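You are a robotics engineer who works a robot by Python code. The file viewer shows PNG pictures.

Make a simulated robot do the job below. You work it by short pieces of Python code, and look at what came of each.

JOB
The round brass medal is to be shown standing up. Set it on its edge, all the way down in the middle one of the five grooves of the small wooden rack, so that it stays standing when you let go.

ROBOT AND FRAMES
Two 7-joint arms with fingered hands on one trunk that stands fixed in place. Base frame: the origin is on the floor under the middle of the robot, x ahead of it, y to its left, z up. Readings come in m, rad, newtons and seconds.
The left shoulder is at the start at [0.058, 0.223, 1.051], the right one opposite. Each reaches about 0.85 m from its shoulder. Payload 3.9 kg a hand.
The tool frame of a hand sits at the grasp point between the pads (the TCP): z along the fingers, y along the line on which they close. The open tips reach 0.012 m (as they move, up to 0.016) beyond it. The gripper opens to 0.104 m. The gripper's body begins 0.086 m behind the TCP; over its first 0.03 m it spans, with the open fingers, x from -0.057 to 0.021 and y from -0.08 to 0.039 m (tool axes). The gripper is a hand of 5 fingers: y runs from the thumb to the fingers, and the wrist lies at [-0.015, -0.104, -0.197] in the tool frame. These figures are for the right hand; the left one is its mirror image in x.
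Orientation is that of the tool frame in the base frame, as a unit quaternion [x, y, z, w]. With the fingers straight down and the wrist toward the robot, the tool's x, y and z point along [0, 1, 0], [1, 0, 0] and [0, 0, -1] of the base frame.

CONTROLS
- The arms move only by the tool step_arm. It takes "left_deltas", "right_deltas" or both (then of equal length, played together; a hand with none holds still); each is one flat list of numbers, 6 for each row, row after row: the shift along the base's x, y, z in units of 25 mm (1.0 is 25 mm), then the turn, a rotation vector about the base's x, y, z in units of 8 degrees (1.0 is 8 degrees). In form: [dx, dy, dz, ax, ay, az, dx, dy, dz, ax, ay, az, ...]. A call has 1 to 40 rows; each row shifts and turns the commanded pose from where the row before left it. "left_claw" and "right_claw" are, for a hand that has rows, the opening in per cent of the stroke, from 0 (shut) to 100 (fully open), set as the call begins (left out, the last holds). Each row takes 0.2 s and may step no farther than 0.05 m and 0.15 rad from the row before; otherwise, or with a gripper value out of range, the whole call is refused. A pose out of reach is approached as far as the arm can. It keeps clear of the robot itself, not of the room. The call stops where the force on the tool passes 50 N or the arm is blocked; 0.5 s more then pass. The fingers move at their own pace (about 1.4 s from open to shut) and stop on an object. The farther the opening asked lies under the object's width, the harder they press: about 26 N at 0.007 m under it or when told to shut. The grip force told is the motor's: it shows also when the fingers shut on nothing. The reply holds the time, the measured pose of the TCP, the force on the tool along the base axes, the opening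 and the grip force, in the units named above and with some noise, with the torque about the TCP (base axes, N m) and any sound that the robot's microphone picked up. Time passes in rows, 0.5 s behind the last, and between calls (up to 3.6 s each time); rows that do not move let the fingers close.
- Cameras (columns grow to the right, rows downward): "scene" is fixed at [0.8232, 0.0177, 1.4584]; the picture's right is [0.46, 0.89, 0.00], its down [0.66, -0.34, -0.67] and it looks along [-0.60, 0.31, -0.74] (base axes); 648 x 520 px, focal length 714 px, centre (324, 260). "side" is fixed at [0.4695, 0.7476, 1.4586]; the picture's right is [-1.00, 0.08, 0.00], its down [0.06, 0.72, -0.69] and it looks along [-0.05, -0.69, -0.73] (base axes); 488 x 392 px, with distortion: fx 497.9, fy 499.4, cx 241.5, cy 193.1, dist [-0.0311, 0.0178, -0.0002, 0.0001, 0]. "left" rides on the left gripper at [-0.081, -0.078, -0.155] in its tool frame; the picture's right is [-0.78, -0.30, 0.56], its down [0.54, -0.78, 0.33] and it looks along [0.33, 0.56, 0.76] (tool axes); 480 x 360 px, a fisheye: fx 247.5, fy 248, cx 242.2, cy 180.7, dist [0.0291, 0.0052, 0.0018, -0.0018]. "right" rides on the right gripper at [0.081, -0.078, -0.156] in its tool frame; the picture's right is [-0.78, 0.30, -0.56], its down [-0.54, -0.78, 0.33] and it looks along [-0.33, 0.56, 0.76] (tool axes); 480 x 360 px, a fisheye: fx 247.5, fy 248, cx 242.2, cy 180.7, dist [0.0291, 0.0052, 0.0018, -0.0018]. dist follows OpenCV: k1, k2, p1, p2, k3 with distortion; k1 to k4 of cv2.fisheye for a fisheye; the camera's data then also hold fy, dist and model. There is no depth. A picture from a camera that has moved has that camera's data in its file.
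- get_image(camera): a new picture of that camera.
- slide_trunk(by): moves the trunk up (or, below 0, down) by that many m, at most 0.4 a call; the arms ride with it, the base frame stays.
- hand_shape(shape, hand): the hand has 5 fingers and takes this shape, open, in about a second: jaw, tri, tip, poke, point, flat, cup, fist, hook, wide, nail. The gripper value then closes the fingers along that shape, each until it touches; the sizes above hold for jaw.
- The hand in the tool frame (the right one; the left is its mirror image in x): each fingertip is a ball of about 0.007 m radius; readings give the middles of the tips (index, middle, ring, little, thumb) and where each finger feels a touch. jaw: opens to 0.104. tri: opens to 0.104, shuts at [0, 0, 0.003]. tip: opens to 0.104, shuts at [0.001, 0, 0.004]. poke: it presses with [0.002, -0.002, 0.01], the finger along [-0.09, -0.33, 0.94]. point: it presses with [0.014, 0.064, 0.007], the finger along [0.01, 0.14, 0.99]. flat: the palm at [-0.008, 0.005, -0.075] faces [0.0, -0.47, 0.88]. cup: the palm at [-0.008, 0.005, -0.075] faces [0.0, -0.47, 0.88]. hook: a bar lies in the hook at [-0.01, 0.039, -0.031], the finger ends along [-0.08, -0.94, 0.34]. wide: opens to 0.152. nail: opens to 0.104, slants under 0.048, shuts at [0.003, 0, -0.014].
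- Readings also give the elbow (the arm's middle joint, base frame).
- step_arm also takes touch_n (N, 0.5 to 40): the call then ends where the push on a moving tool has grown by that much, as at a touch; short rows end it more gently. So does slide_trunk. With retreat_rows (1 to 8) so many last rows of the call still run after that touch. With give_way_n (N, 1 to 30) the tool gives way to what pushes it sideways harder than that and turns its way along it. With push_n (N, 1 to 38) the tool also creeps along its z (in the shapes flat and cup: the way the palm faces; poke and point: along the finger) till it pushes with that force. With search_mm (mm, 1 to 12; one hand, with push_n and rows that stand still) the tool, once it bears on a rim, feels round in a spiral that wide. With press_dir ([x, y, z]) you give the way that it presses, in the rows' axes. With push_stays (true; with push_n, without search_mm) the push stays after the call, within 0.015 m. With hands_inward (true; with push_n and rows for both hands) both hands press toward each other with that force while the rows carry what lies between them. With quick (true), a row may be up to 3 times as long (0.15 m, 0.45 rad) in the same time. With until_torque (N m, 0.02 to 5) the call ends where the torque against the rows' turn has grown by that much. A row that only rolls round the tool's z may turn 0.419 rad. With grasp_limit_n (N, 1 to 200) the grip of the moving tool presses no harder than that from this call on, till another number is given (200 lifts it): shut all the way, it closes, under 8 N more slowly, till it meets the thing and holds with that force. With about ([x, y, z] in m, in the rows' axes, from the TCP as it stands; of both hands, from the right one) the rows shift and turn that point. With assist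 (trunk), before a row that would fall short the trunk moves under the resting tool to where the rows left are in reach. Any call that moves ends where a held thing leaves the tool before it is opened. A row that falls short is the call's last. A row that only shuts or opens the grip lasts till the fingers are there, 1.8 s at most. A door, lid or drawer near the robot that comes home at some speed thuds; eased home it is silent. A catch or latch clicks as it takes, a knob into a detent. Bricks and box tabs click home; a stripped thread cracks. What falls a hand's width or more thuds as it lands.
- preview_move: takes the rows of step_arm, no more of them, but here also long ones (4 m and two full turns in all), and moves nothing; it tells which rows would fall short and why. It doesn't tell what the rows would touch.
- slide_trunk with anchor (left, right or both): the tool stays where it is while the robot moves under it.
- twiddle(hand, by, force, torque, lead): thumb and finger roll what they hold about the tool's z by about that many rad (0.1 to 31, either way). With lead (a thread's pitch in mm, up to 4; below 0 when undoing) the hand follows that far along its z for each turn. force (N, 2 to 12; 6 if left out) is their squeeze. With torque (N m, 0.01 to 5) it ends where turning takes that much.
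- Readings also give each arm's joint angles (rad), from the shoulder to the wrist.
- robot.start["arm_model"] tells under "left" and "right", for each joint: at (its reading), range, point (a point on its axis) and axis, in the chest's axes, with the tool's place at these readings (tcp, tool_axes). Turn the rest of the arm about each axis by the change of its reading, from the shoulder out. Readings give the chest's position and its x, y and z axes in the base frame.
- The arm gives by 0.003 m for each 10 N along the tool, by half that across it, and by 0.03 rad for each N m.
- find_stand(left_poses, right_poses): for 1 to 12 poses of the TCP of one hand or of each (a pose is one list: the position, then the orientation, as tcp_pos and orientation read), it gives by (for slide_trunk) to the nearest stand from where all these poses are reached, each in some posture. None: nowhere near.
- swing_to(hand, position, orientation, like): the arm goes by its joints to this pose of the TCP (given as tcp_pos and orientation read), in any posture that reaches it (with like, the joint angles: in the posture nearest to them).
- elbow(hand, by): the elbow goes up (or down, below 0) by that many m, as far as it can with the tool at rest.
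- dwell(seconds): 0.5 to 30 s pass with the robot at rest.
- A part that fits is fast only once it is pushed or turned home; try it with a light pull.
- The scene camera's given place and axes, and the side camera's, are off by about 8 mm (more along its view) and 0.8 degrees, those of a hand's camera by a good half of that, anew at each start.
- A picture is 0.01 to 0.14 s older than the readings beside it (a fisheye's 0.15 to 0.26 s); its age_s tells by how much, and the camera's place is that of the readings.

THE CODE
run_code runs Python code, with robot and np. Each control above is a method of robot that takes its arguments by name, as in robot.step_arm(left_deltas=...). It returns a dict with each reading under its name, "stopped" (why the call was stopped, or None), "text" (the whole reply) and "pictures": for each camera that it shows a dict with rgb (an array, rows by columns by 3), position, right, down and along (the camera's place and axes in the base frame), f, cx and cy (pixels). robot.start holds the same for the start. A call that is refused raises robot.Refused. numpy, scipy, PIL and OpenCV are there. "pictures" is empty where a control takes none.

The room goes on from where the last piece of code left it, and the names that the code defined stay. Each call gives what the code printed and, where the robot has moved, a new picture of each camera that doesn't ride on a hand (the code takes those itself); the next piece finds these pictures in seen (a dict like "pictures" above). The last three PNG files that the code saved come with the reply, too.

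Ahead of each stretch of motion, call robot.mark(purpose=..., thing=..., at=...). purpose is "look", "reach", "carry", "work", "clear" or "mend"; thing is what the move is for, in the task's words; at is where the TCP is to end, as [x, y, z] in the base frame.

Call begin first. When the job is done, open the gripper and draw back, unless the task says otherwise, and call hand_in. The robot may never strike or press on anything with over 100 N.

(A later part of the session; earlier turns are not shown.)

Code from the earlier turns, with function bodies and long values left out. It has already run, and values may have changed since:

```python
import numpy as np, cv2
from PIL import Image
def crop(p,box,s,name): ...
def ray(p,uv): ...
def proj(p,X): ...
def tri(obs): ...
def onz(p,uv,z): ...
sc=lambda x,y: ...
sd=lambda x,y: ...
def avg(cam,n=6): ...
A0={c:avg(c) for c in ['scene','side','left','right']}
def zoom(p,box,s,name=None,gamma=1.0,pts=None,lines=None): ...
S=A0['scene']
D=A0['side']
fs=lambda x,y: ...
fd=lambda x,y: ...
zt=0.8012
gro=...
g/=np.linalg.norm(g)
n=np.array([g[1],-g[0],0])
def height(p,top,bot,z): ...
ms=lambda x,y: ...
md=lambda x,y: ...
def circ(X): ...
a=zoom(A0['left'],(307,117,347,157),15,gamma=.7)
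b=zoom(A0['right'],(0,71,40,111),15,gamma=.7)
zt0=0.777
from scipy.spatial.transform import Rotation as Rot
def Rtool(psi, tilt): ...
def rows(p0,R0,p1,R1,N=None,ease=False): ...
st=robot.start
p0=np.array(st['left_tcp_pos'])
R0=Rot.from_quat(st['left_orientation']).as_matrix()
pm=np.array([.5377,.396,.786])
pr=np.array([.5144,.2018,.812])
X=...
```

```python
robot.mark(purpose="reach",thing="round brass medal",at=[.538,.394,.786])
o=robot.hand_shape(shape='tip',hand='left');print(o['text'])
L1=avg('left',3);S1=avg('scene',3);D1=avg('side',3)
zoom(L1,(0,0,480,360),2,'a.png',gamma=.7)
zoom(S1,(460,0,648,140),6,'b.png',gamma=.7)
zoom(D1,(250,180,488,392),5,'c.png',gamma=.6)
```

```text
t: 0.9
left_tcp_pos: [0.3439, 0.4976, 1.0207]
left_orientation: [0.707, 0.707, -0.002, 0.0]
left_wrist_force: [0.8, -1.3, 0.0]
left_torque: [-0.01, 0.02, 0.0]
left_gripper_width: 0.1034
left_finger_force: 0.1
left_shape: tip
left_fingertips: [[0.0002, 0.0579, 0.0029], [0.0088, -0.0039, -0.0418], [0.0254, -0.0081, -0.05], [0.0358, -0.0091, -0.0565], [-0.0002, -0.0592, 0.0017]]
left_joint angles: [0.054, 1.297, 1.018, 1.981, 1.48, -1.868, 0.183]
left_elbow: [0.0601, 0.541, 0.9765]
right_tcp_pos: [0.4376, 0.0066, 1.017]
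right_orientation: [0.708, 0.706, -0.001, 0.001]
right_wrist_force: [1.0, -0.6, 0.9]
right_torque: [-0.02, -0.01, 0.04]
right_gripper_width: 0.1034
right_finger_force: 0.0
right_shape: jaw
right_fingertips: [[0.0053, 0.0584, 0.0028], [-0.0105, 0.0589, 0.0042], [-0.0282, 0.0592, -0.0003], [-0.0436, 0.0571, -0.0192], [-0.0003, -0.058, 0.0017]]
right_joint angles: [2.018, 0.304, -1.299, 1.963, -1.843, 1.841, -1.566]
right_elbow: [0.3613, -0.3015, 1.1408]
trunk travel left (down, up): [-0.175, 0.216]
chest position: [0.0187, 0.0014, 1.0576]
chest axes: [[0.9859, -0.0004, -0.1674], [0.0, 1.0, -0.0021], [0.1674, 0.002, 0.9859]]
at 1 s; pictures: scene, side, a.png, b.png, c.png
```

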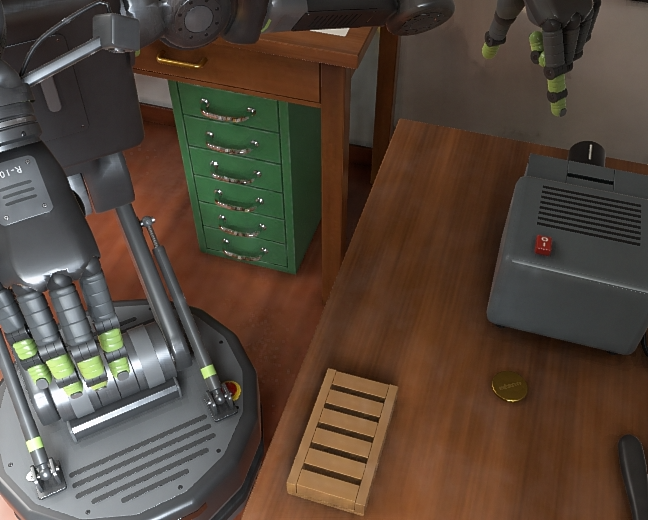

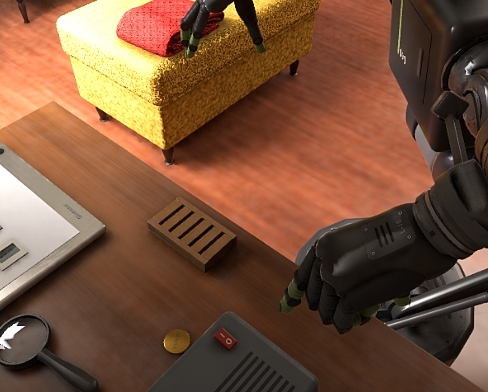

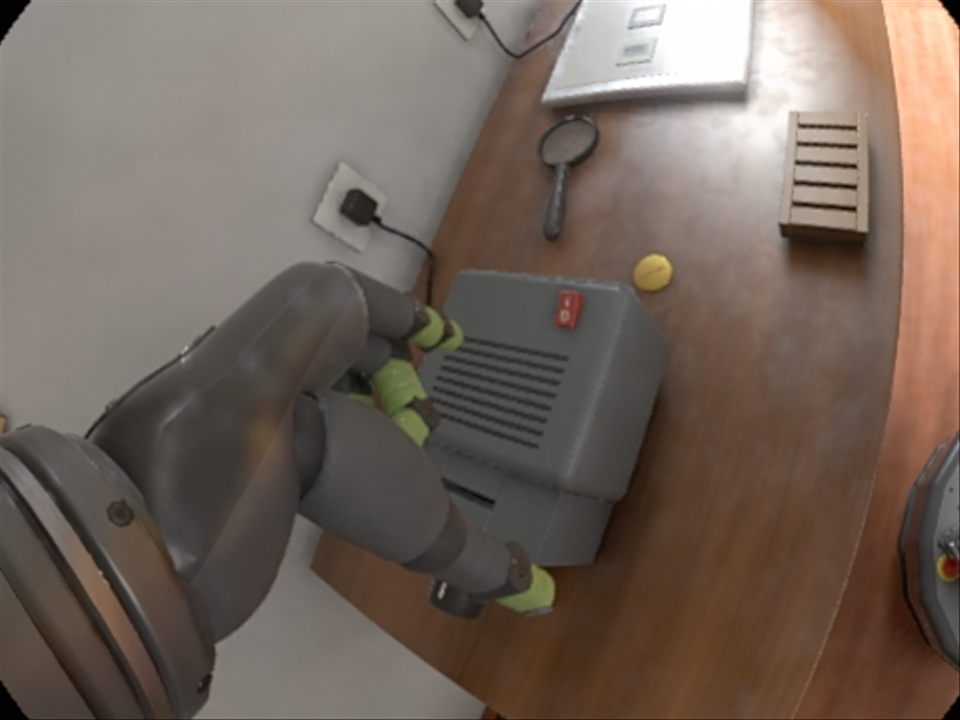

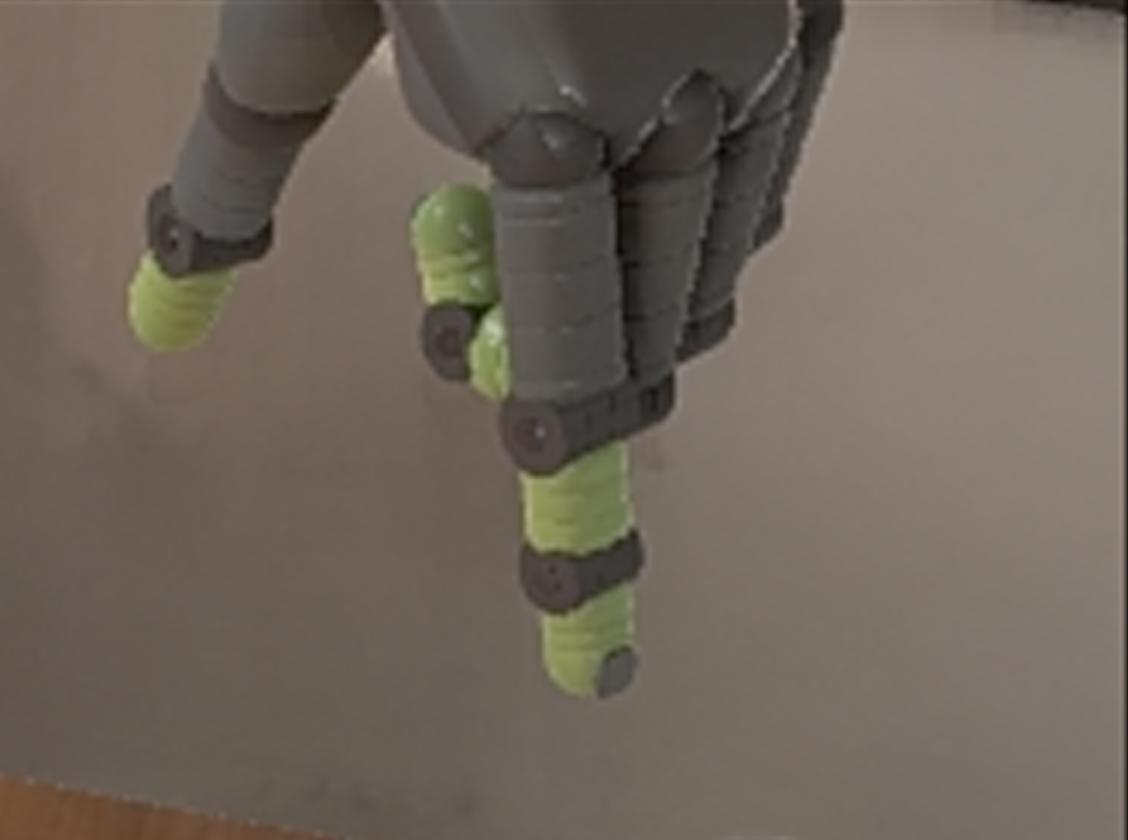

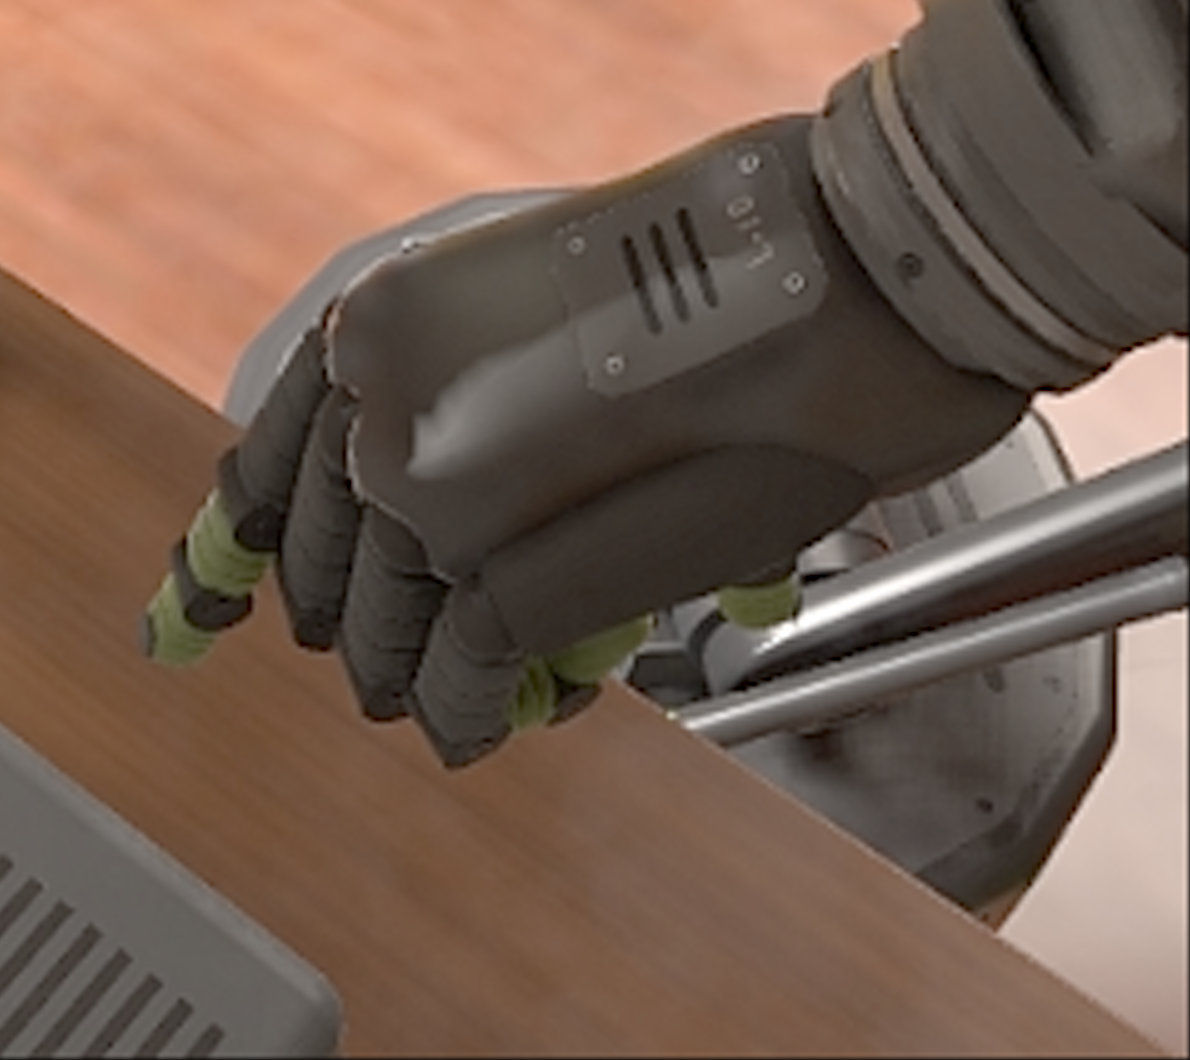

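```python
from scipy.interpolate import CubicSpline
from scipy.spatial.transform import Slerp
def pose(o): return np.array(o['left_tcp_pos'],float),Rot.from_quat(o['left_orientation']).as_matrix()
def gn(gg,nn,z): return gg*g+nn*n+np.array([0,0,z])
def path(ps,R0,R1,N,rot_span=(0,1)):
    ps=np.array(ps);d=np.r_[0,np.cumsum(np.linalg.norm(np.diff(ps,axis=0),axis=1))];d/=d[-1]
    cs=CubicSpline(d,ps,bc_type='natural')
    s=np.linspace(0,1,N+1);s=.4*s+.6*(3*s**2-2*s**3)
    X=cs(s);sr=np.clip((s-rot_span[0])/(rot_span[1]-rot_span[0]),0,1)
    Rs=Slerp([0,1],Rot.from_matrix([R0,R1]))(sr)
    r=[]
    for i in range(N): r+=list((X[i+1]-X[i])/.025)+list((Rs[i+1]*Rs[i].inv()).as_rotvec()/np.radians(8))
    return [float(v) for v in r],X,Rs
def show(o):
    print('stopped:',o['stopped'])
    print('\n'.join(l for l in o['text'].split('\n') if not l.startswith(('right','chest','trunk'))))
    p,R=pose(o);T=p+np.array(o['left_fingertips'])@R.T;print('index',T[0],'thumb',T[4],'mid',(T[0]+T[4])/2)
LOG=[(robot.start,A0),(o,dict(left=L1,scene=S1,side=D1))]
p0,R0=pose(o);Rg=Rtool(-20,50)
W1=gn(.645,.108,.87)
r,X,Rs=path([p0,gn(.605,.05,.97),W1],R0,Rg,14)
for x,R in zip(X,Rs.as_matrix()):
    th=x+R@[0,-.068,-.06];print('%.3f %.3f %.3f | thumb %.3f %.3f %.3f'%(x@g,x@n,x[2],th@g,th@n,th[2]))
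pv=robot.preview_move(left_deltas=r);print(pv['text'])
if 'every row is in reach' in pv['text']:
    o=robot.step_arm(left_deltas=r,left_claw=50);show(o)
    V={c:avg(c,4) for c in ['left','scene','side','right']};LOG.append((o,V))
    zoom(V['left'],(0,0,480,360),2,'a.png',gamma=.7)
```

```text
0.596 -0.103 1.021 | thumb 0.549 -0.151 1.081
0.596 -0.091 1.019 | thumb 0.547 -0.139 1.079
0.596 -0.075 1.016 | thumb 0.546 -0.122 1.075
0.595 -0.055 1.013 | thumb 0.544 -0.102 1.071
0.595 -0.033 1.008 | thumb 0.542 -0.078 1.065
0.596 -0.009 1.001 | thumb 0.540 -0.054 1.057
0.598 0.014 0.992 | thumb 0.540 -0.030 1.046
0.601 0.036 0.981 | thumb 0.541 -0.008 1.033
0.606 0.054 0.966 | thumb 0.544 0.012 1.015
0.613 0.069 0.948 | thumb 0.549 0.027 0.996
0.621 0.081 0.929 | thumb 0.555 0.039 0.974
0.628 0.091 0.910 | thumb 0.561 0.048 0.954
0.635 0.098 0.894 | thumb 0.567 0.056 0.935
0.641 0.104 0.880 | thumb 0.571 0.061 0.919
0.645 0.108 0.870 | thumb 0.575 0.065 0.909
every row is in reach
left fingertips at the last pose, as now bent (base frame): [[0.583, 0.366, 0.87], [0.515, 0.36, 0.906], [0.513, 0.364, 0.924], [0.513, 0.368, 0.936], [0.473, 0.405, 0.871]]
stopped: None
t: 4.9
left_tcp_pos: [0.5282, 0.3845, 0.8719]
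left_orientation: [0.743, 0.519, 0.347, -0.241]
left_wrist_force: [0.1, 0.5, -0.1]
left_torque: [-0.02, -0.01, 0.0]
left_gripper_width: 0.05
left_finger_force: 0.1
left_shape: tip
left_fingertips: [[0.0003, 0.0331, 0.0038], [0.0086, -0.0037, -0.0472], [0.0253, -0.0068, -0.055], [0.0366, -0.0075, -0.0624], [-0.0007, -0.0339, 0.003]]
left_joint angles: [-0.7, 2.154, 0.56, 2.171, 0.518, -1.185, 0.862]
left_elbow: [0.2145, 0.4916, 1.1609]
left joints allow a turn about the tool's z of: [2.618, -1.047]
index [0.5603 0.376  0.8698] thumb [0.497  0.3979 0.8694] mid [0.5287 0.387  0.8696]
at 5 s; pictures: scene, side, a.png
```

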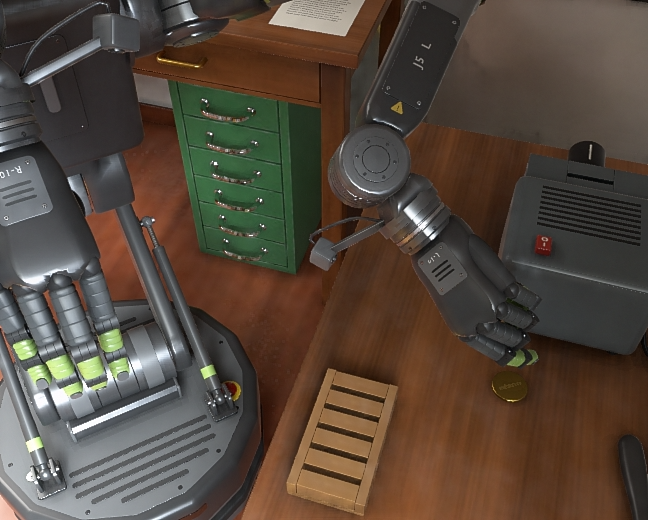

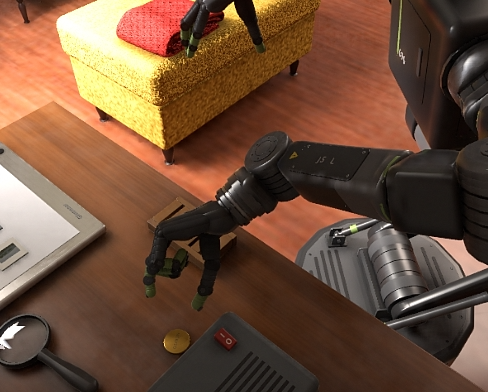

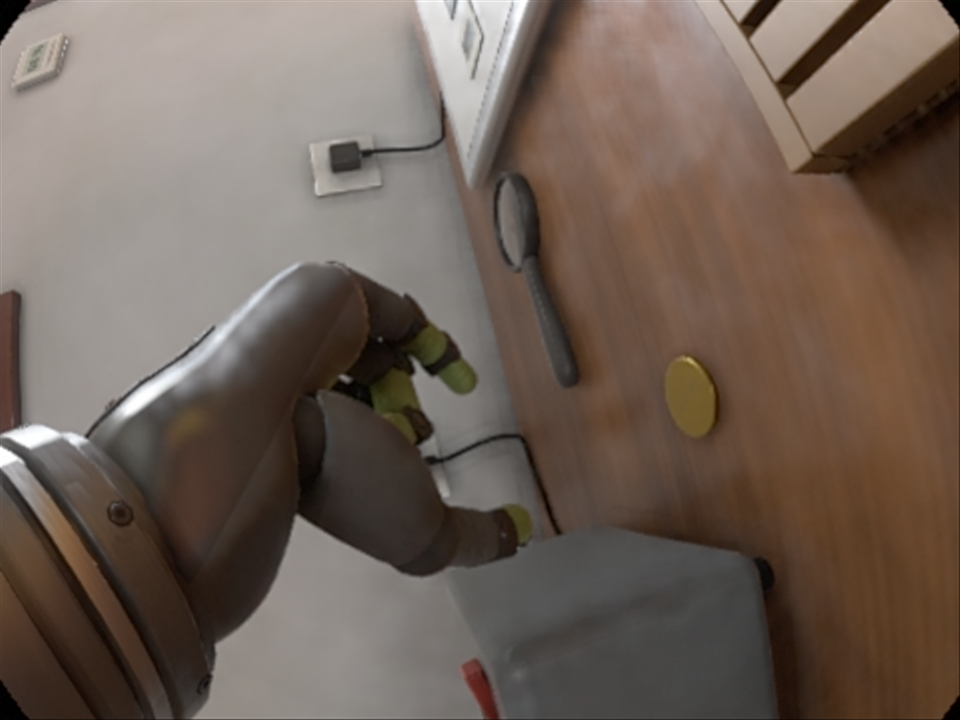

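```python
def tips(o,h='left'):
    p=np.array(o[h+'_tcp_pos']);R=Rot.from_quat(o[h+'_orientation']).as_matrix();return p+np.array(o[h+'_fingertips'])@R.T
T=tips(o)
for c in ['scene','side','left','right']: print(c,proj(V[c],T[[0,4]]))
print(o['left_orientation'],o['left_tcp_pos'])
a=zoom(V['scene'],(480,330,560,410),8,gamma=.7,pts=proj(V['scene'],T[[0]]))
b=zoom(V['side'],(135,260,215,340),8,gamma=.5,pts=proj(V['side'],T[[0,4]]))
Image.fromarray(np.hstack([a,b])).save('a.png')
zoom(V['left'],(205,160,375,290),7,'b.png',gamma=.7,pts=proj(V['left'],T[[0,4]]))
zoom(V['left'],(340,0,480,100),8,'c.png',gamma=.7)
```

```text
scene [[523.9499 361.4136]
 [502.7407 308.6895]]
side [[153.3906 297.1602]
 [200.2583 308.3155]]
left [[234.0881 193.0947]
 [260.1952 265.3536]]
right [[ 23.3095  42.607 ]
 [-16.0544  59.9956]]
[0.743, 0.519, 0.347, -0.241] [0.5282, 0.3845, 0.8719]
at 5 s; pictures: a.png, b.png, c.png
```

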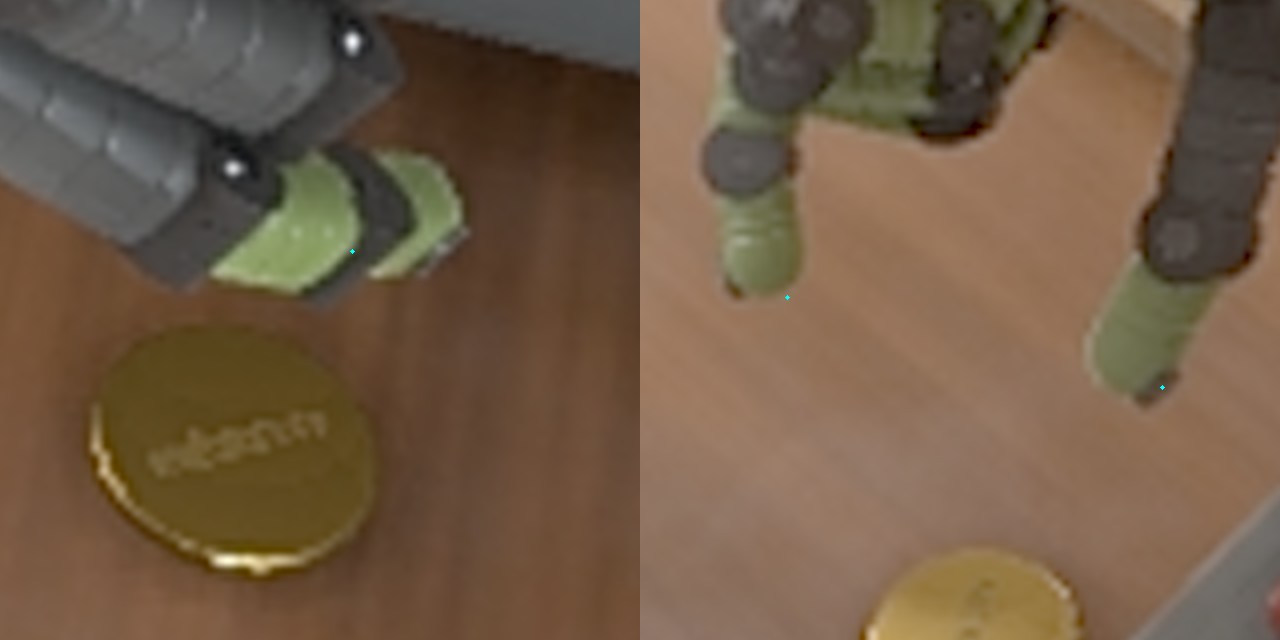

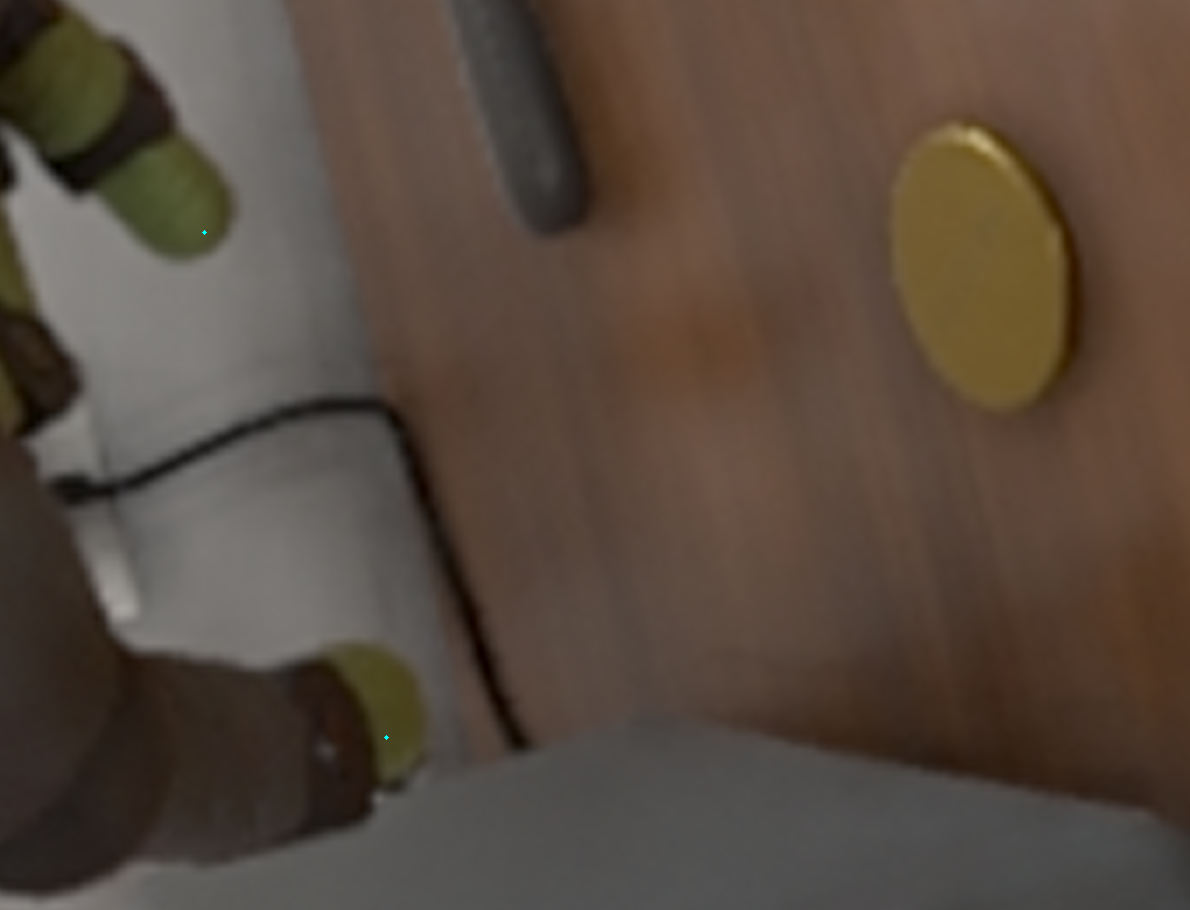

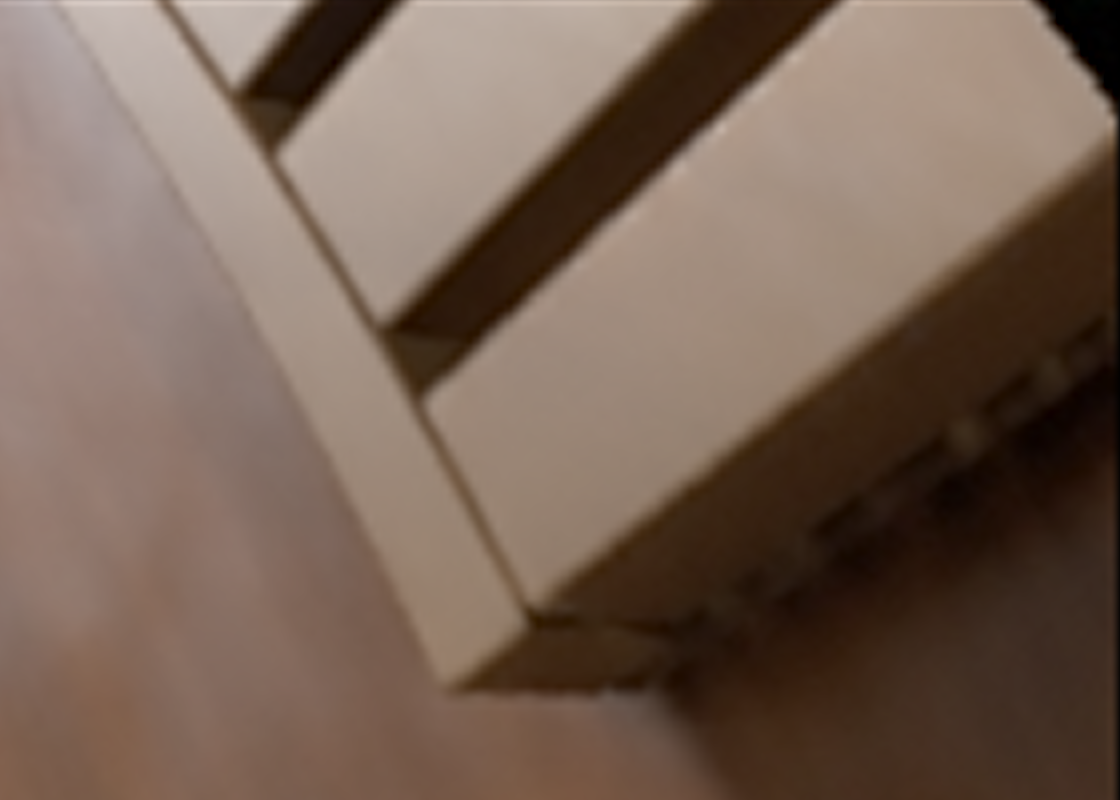

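```python
from scipy.optimize import least_squares
CAMS=['scene','side','left','right']
def corr(p,c6):
    q=dict(p);B=np.stack([p['right'],p['down'],p['along']],1)
    U,_,Vt=np.linalg.svd(B);B=U@Vt
    q['position']=p['position']+B@c6[:3];B2=B@Rot.from_rotvec(c6[3:]).as_matrix()
    q['right'],q['down'],q['along']=B2.T;return q
# rack params: cx,cy,yaw,ztop,L,W,gl,pitch,w,h ; medal: x,y,r,t
def rackpt(r,kind,*a):
    G=np.array([np.cos(r[2]),np.sin(r[2]),0]);N=np.array([G[1],-G[0],0]);C=np.array([r[0],r[1],r[3]])
    if kind=='c': return C+a[0]*G*r[5]/2+a[1]*N*r[4]/2
    if kind=='b': return C+a[0]*G*r[5]/2+a[1]*N*r[4]/2-[0,0,r[9]]
    if kind=='g': return C+a[1]*G*r[6]/2+N*(a[0]*r[7]+a[2]*r[8]/2)
OB=[] # (cam, pic, spec, uv, sigma)
for i,q in enumerate(gro):
    for (sg,sn),u in zip([(-1,-1),(1,-1),(1,1),(-1,1)],q): OB.append(('scene',S,('g',i-2,sg,sn),fs(*u),.5))
for s_,u in zip([(-1,-1),(1,-1),(1,1),(-1,1)],[(333,52),(826,182),(591,1014),(44,857)]): OB.append(('scene',S,('c',)+s_,fs(*u),.5))
OB.append(('scene',S,('b',1,1),fs(582,1090),.7))
for s_,u in zip([(-1,-1),(1,-1),(1,1),(-1,1)],[(966,455),(650,738),(62,313),(381,57)]): OB.append(('side',D,('c',)+s_,fd(*u),.6))
OB.append(('side',D,('b',1,-1),fd(650,825),.7))
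for i,(a,b) in enumerate([((832,418),(586,632)),((725,348),(487,553)),((629,280),(383,478)),((529,211),(289,408)),((432,147),(191,338))]):
    OB+= [('side',D,('g',i-2,-1,0),fd(*a),.5),('side',D,('g',i-2,1,0),fd(*b),.5)]
fl=lambda x,y:(380+x/12,45+y/12);fr=lambda x,y:(35+x/10,120+y/10)
for i,(a,b) in enumerate([((580,715),(192,678)),((584,581),(205,552)),((585,456),(213,433)),((585,337),(220,319)),((582,226),(227,211))]):
    OB+= [('left',A0['left'],('g',i-2,-1,0),fl(*a),.5),('left',A0['left'],('g',i-2,1,0),fl(*b),.5)]
for s_,u in zip([(-1,-1),(1,-1),(1,1),(-1,1)],[(648,852),(115,797),(176,128),(640,135)]): OB.append(('left',A0['left'],('c',)+s_,fl(*u),.7))
for i,(a,b) in enumerate([((226,540),(192,198)),((371,515),(333,179)),((516,492),(471,162)),((661,469),(606,146)),((802,447),(740,133))]):
    OB+= [('right',A0['right'],('g',i-2,-1,0),fr(*a),.5),('right',A0['right'],('g',i-2,1,0),fr(*b),.5)]
for s_,u in zip([(-1,-1),(1,-1),(1,1),(-1,1)],[(100,628),(63,157),(853,72),(936,478)]): OB.append(('right',A0['right'],('c',)+s_,fr(*u),.7))
f2=lambda x,y:(340+x/8,y/8);VL=V['left']
OB+=[('left',VL,('c',1,-1),f2(443,692),.8),('left',VL,('b',1,-1),f2(690,690),2),('left',VL,('g',-2,1,-1),f2(420,402),.8),('left',VL,('g',-2,1,1),f2(382,335),.8),('left',VL,('g',-1,1,-1),f2(274,157),.8),('left',VL,('g',-1,1,1),f2(238,100),.8)]
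OB+=[('scene',S,('m',),proj(S,[.538,.3966,.78])[0],.4),('side',D,('m',),proj(D,[.5372,.3954,.78])[0],.4),('left',A0['left'],('m',),(307+295/15,117+287/15),.5),('right',A0['right'],('m',),(222/15,71+280/15),.5),('left',VL,('m',),(205+977/7,160+266/7),.6)]
T1=tips(LOG[1][0])
OB+=[('scene',V['scene'],('p',T[0]),(531.1,355.5),1),('side',V['side'],('p',T[0]),(150.25,291.9),.7),('side',V['side'],('p',T[4]),(196.25,304.4),.7),('left',VL,('p',T[0]),(230.7,189.6),1),('left',VL,('p',T[4]),(256.4,261.1),1),
 ('scene',S1,('p',T1[0]),(558,108.3),1),('scene',S1,('p',T1[4]),(488.3,51.7),1),('side',D1,('p',T1[0]),(285.6,306),1),('side',D1,('p',T1[4]),(401.4,298.4),1)]
def getpt(x,s_):
    r=x[24:34];m=x[34:37]
    if s_[0]=='p': return s_[1]
    if s_[0]=='m': return np.array([m[0],m[1],r[3]-r[9]+m[2]])
    return rackpt(r,*s_)
def res(x,det=False):
    out=[];cache={}
    for c,p,s_,uv,sg in OB:
        i=CAMS.index(c)
        if id(p) not in cache: cache[id(p)]=corr(p,x[6*i:6*i+6])
        e=(proj(cache[id(p)],getpt(x,s_))[0]-uv);out+=list(e/sg)
        if det and np.abs(e/sg).max()>1.5: print(c,s_,e)
    for i in range(4):
        k=1 if i<2 else .55
        out+=list(x[6*i:6*i+3]/(np.array([.005,.005,.009])*k))+list(x[6*i+3:6*i+6]/(.009*k))
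    out.append((x[36]-.0036)/.0007)
    return np.array(out)
x0=np.r_[np.zeros(24),.5144,.2018,np.radians(45),.801,.138,.079,.059,.0238,.0058,.024,.5377,.396,.0036]
def solve():
    global x0,CC
    s=least_squares(res,x0,x_scale=.001,loss='soft_l1');x0=s.x;res(x0,True)
    sd_=np.sqrt(np.diag(np.linalg.inv(s.jac.T@s.jac)))
    print(x0[:24].reshape(4,6));print('rack',x0[24:34],'yaw',np.degrees(x0[26]),'\n sd',sd_[24:34]);print('medal',x0[34:],sd_[34:],'table',x0[27]-x0[33])
    CC={c:x0[6*i:6*i+6] for i,c in enumerate(CAMS)}
solve()
```

```text
scene ('c', 1, 1) [-0.234   0.8426]
left ('b', 1, -1) [-6.7422  0.7337]
[[-0.0039  0.0031  0.0059 -0.0035 -0.0011  0.005 ]
 [ 0.002   0.0046  0.0027 -0.003   0.0024 -0.0042]
 [ 0.0027  0.0026 -0.0003 -0.0018  0.0005  0.0021]
 [-0.0021 -0.001  -0.0045  0.0014 -0.0014 -0.0034]]
rack [0.5092 0.1985 0.7858 0.7865 0.1391 0.0791 0.0594 0.024  0.0059 0.0253] yaw 45.020473464068886 
 sd [0.0008 0.0009 0.0031 0.0009 0.0006 0.0005 0.0003 0.0001 0.0002 0.0009]
medal [0.5337 0.3949 0.0035] [0.0007 0.0007 0.0007] table 0.7611837739210976
at 5 s; pictures: none, as the robot has not moved
```

```python
def midtip(o):
    f=np.array(o['left_fingertips']);return (f[0]+f[4])/2
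ug=np.array([np.sin(np.radians(-20)),-np.cos(np.radians(-20)),0])
ztab=x0[27]-x0[33]
tgt=np.array([x0[34],x0[35],ztab+.007+.016])+ug*.0012-Rg@midtip(o)
robot.mark(purpose="reach",thing="round brass medal",at=[float(tgt[0]),float(tgt[1]),float(tgt[2]-.016)])
p0,R0=pose(o)
r=rows(p0,R0,tgt,Rg,6,True)
o=robot.step_arm(left_deltas=r);show(o);print('tgt',tgt, 'rot err',np.degrees(Rot.from_matrix(pose(o)[1]@Rg.T).as_rotvec()))
V2={c:avg(c,5) for c in ['left','scene','side']};LOG.append((o,V2));T=tips(o)
def medal_ring(c,nrm,r=.0195,N=60):
    nrm=np.array(nrm,float);a=np.cross(nrm,[.3,.5,.1]);a/=np.linalg.norm(a);b=np.cross(nrm,a);t=np.linspace(0,2*np.pi,N)
    return c+r*(np.outer(np.cos(t),a)+np.outer(np.sin(t),b))
mc=getpt(x0,('m',))
def ov(c,p): 
    q=corr(p,CC[c]);return dict(pts=proj(q,np.r_[T[[0,4]],[mc]]))
zoom(V2['left'],(205,160,325,290),8,'a.png',gamma=.7,**ov('left',V2['left']))
a=zoom(V2['scene'],(470,345,550,425),8,gamma=.7,**ov('scene',V2['scene']))
b=zoom(V2['side'],(135,295,215,375),8,gamma=.5,**ov('side',V2['side']))
Image.fromarray(np.hstack([a,b])).save('b.png')
zoom(V2['left'],(0,0,480,360),2,'c.png',gamma=.7)
```

```text
stopped: None
t: 6.5
left_tcp_pos: [0.5333, 0.3891, 0.7875]
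left_orientation: [0.743, 0.519, 0.348, -0.241]
left_wrist_force: [-0.7, 0.0, -0.1]
left_torque: [0.0, 0.0, 0.03]
left_gripper_width: 0.05
left_finger_force: 0.1
left_shape: tip
left_fingertips: [[0.0003, 0.0331, 0.0038], [0.0086, -0.0037, -0.0472], [0.0253, -0.0068, -0.055], [0.0366, -0.0075, -0.0624], [-0.0007, -0.0339, 0.003]]
left_joint angles: [-0.965, 2.208, 0.552, 2.075, 0.293, -1.175, 1.061]
left_elbow: [0.248, 0.4797, 1.1221]
left joints allow a turn about the tool's z of: [0.873, -0.873]
index [0.5654 0.3806 0.7854] thumb [0.5021 0.4025 0.7849] mid [0.5338 0.3916 0.7852]
tgt [0.5329 0.3913 0.7865] rot err [ 0.0051 -0.1908 -0.2126]
at 7 s; pictures: scene, side, a.png, b.png, c.png
```

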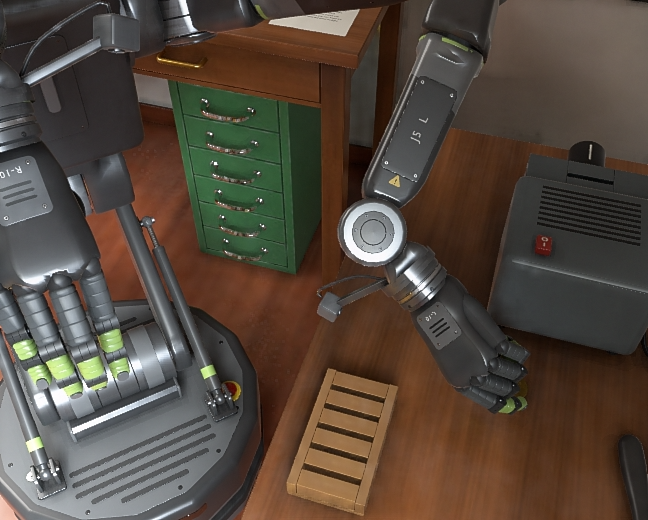

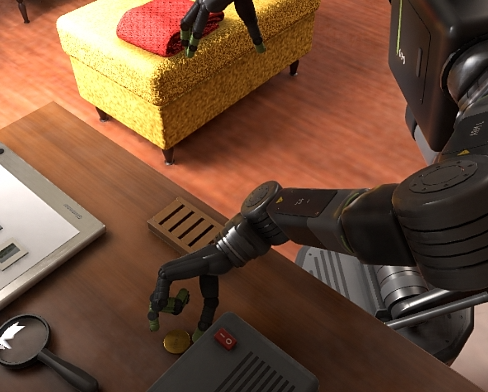

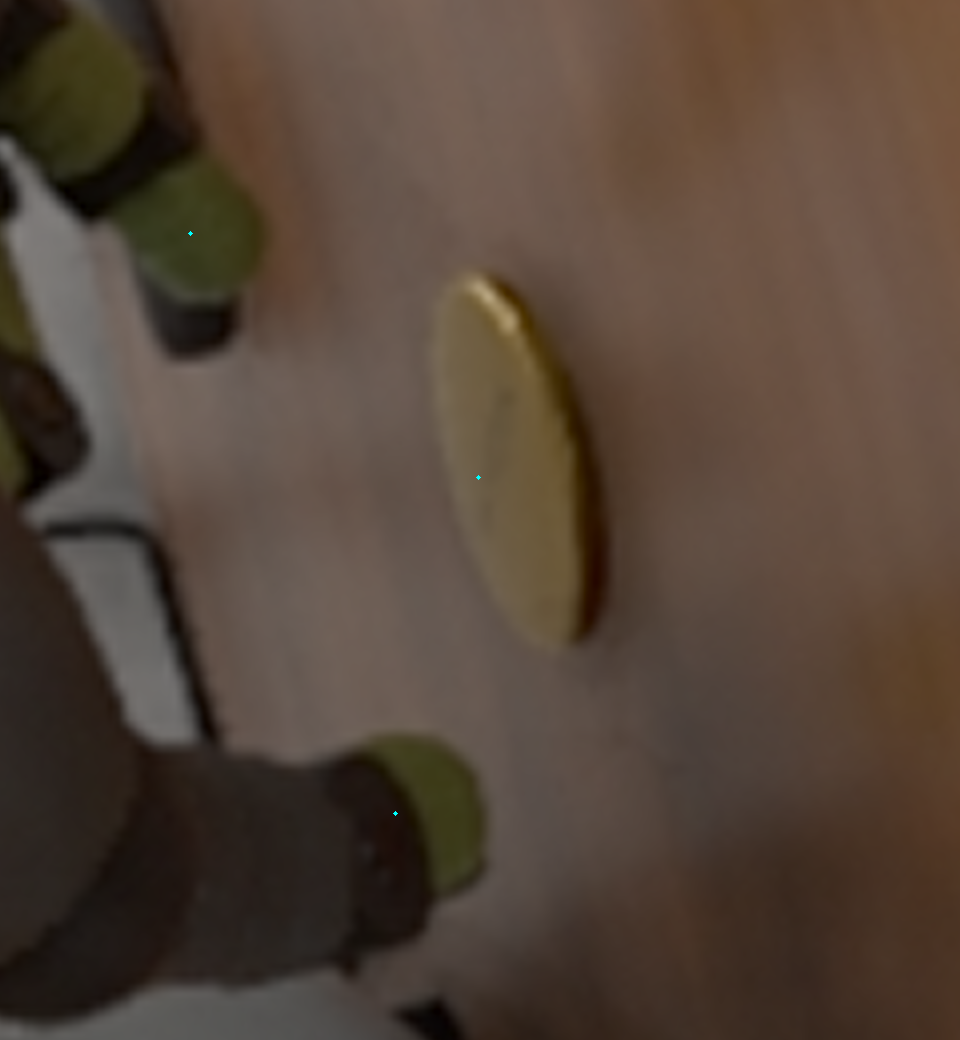

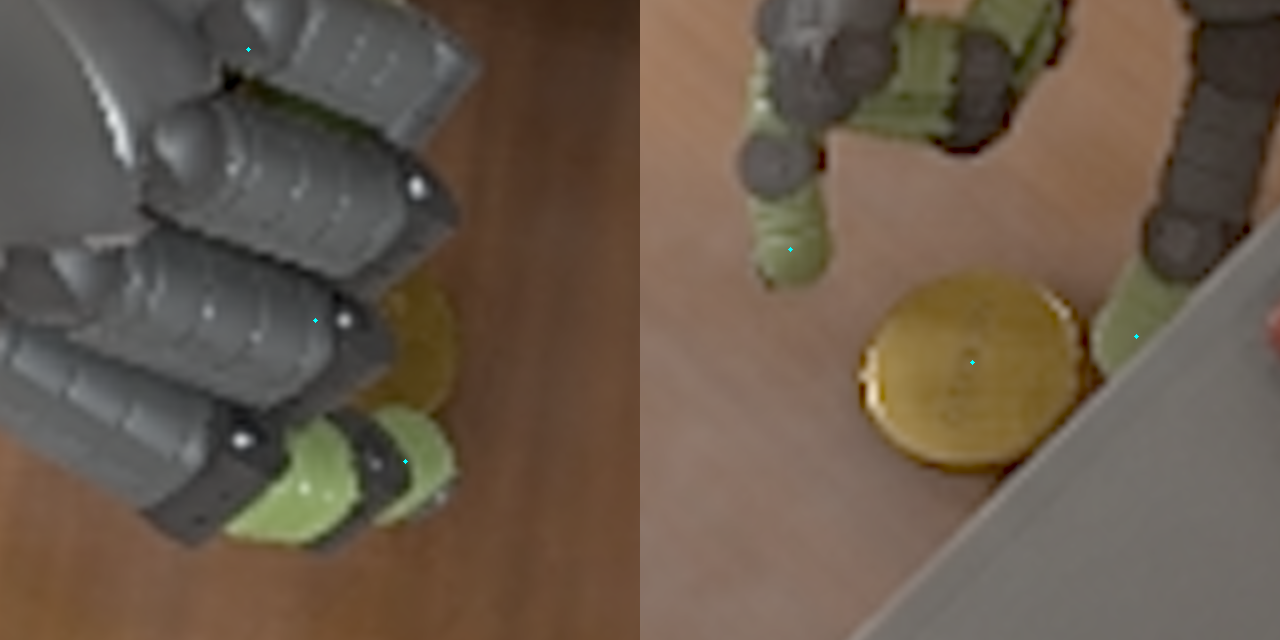

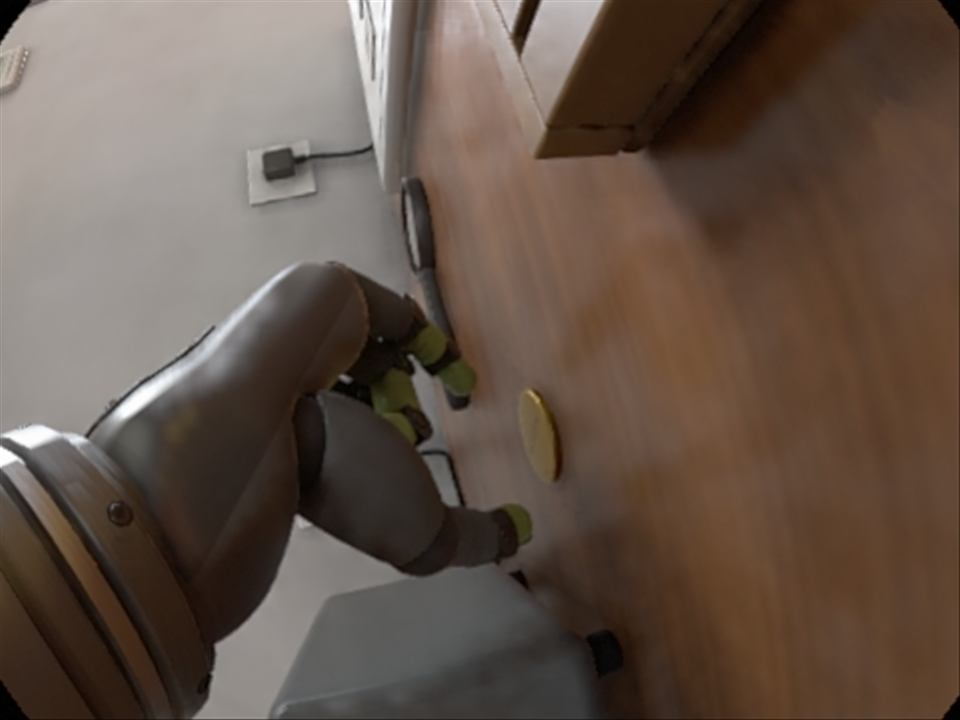

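```python
VL2=V2['left']
OB+=[('left',VL2,('m',),(267.6,217.6),.7),('side',V2['side'],('p',T[0]),(135+151/8,295+251/8),.6),('side',V2['side'],('p',T[4]),(135+491/8,295+345/8),.7),('scene',V2['scene'],('p',T[0]),(470+401/8,345+462/8),.8),
 ('left',VL2,('c',1,-1),(534/2-.25,159/2-.25),1),('left',VL2,('g',-2,1,-1),(520/2-.25,56/2-.25),1.),('left',VL2,('g',-2,1,1),(511/2-.25,37/2-.25),1.)]
OB=[b for b in OB if not (b[0]=='left' and b[2][0]=='b')]
solve()
mc=getpt(x0,('m',));q=corr(VL2,CC['left'])
zoom(VL2,(245,180,295,255),14,'a.png',gamma=.6,lines=[proj(q,medal_ring(mc,[0,0,1])),proj(q,medal_ring(mc-[0,0,x0[36]],[0,0,1]))])
zoom(VL2,(235,0,400,100),7,'b.png',gamma=.6,pts=proj(q,[getpt(x0,s_) for s_ in [('c',1,-1),('b',1,-1),('g',-2,1,-1),('g',-2,1,1)]]))
yg=Rg[:,1];mid=(T[0]+T[4])/2
print('mid - medal: along y',(mid-mc)@yg,'along u',(mid-mc)@ug)
```

```text
scene ('c', 1, 1) [-0.2608  0.971 ]
left ('m',) [ 0.456  -1.5789]
scene ('p', array([0.5654, 0.3806, 0.7854])) [ 0.6397 -1.5183]
[[-0.0049  0.0022  0.0013 -0.0055 -0.0019  0.0042]
 [ 0.0025  0.0055  0.0021 -0.0013  0.0013 -0.0052]
 [ 0.0015  0.0025 -0.0028 -0.0029  0.0013  0.003 ]
 [-0.0002 -0.0001 -0.0049  0.0012 -0.0004 -0.0042]]
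rack [0.5097 0.1967 0.7863 0.7851 0.1401 0.0798 0.0598 0.0241 0.0059 0.0249] yaw 45.053306936280485 
 sd [0.0007 0.0008 0.0033 0.0009 0.0006 0.0005 0.0003 0.0001 0.0002 0.0009]
medal [0.5343 0.3944 0.0034] [0.0006 0.0006 0.0007] table 0.7602865972774511
mid - medal: along y 0.0005146826475883949 along u 0.002825544163323088
at 7 s; pictures: a.png, b.png
```

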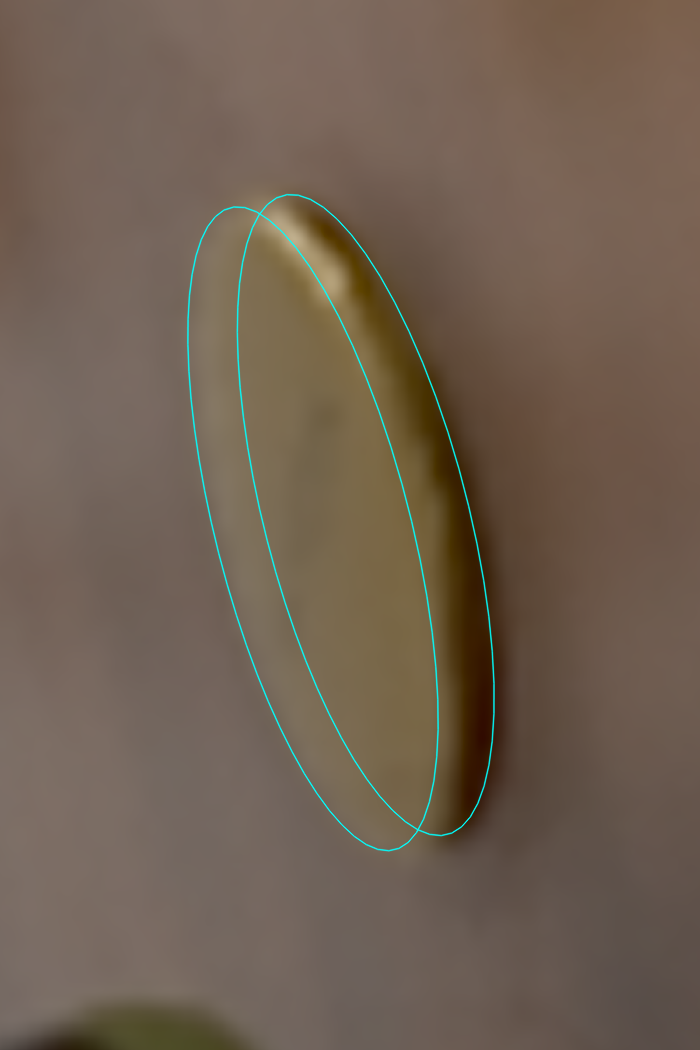

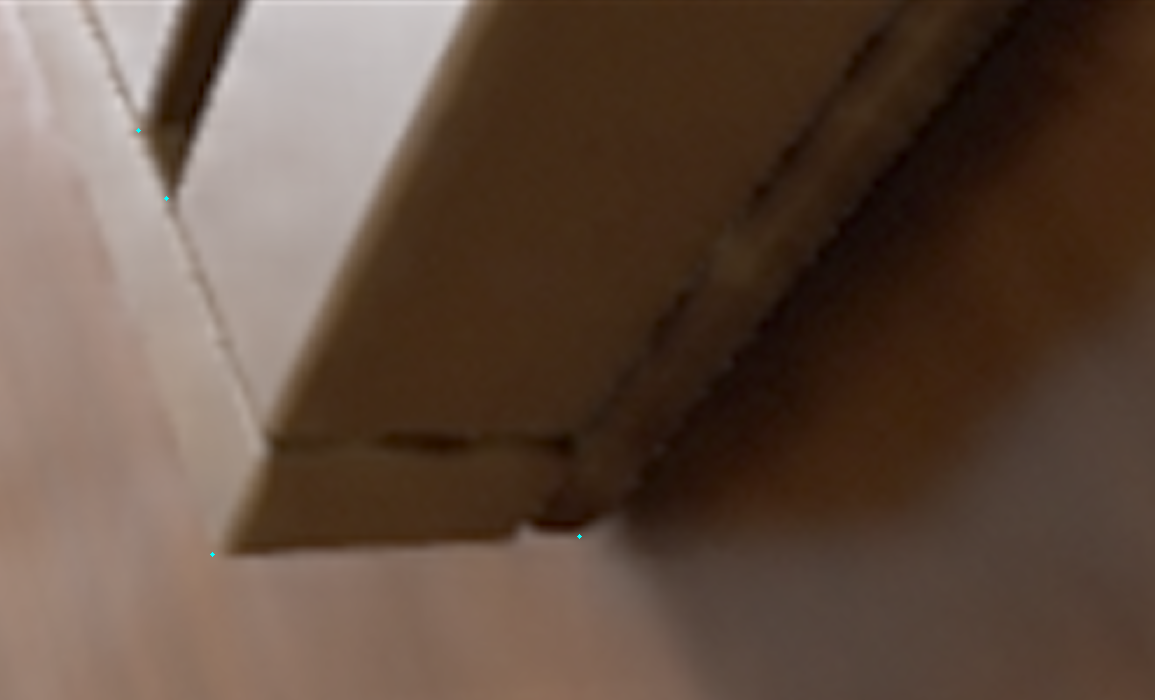

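```python
p0,R0=pose(o)
sh=-ug*.0014-yg*.0005
r=rows(p0,R0,p0+sh+[0,0,-.012],R0,3)+rows([0,0,0],R0,[0,0,-.010],R0,8)
o=robot.step_arm(left_deltas=r,left_claw=44,touch_n=2.5);show(o)
V3={c:avg(c,5) for c in ['left','scene','side']};LOG.append((o,V3));T=tips(o)
mid=(T[0]+T[4])/2
print('mid - medal: along y',(mid-mc)@yg,'along u',(mid-mc)@ug)
def look(Vv,boxl=(205,160,305,280)):
    zoom(Vv['left'],boxl,9,'a.png',gamma=.6,**ov('left',Vv['left']))
    out=[]
    for c,w,s,gm in [('scene',40,8,.7),('side',32,10,.5)]:
        u=proj(corr(Vv[c],CC[c]),(T[0]+T[4])/2)[0].astype(int)
        out.append(zoom(Vv[c],(u[0]-w,u[1]-w,u[0]+w,u[1]+w),s,gamma=gm,**ov(c,Vv[c])))
    Image.fromarray(np.hstack(out)).save('b.png')
look(V3)
```

```text
stopped: stopped in row 10 (left hand): the force on the tool changed by as much as was asked; the commanded pose now lies on the row's line, as far along as the tool got
t: 9.0
left_tcp_pos: [0.5328, 0.39, 0.7701]
left_orientation: [0.743, 0.519, 0.348, -0.241]
left_wrist_force: [-0.2, -0.8, 2.1]
left_torque: [-0.01, 0.01, 0.02]
left_gripper_width: 0.0458
left_finger_force: 0.0
left_shape: tip
left_fingertips: [[0.0004, 0.0303, 0.0045], [0.0086, -0.0037, -0.0472], [0.0253, -0.0068, -0.055], [0.0366, -0.0075, -0.0624], [0.0008, -0.0308, 0.0025]]
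left_touch: [[-0.0031, 0.0317, 0.0126], -, -, -, [-0.0031, -0.0347, 0.0119]]
left_joint angles: [-1.011, 2.255, 0.513, 2.037, 0.253, -1.159, 1.141]
left_elbow: [0.2609, 0.4687, 1.1209]
left joints allow a turn about the tool's z of: [0.873, -0.698]
stopped in row 10 (left hand): the force on the tool changed by as much as was asked; the commanded pose now lies on the row's line, as far along as the tool got
index [0.5625 0.383  0.7676] thumb [0.5047 0.4029 0.769 ] mid [0.5336 0.393  0.7683]
mid - medal: along y -0.0001124927963061219 along u 0.0015612253267506938
at 9 s; pictures: scene, side, a.png, b.png
```

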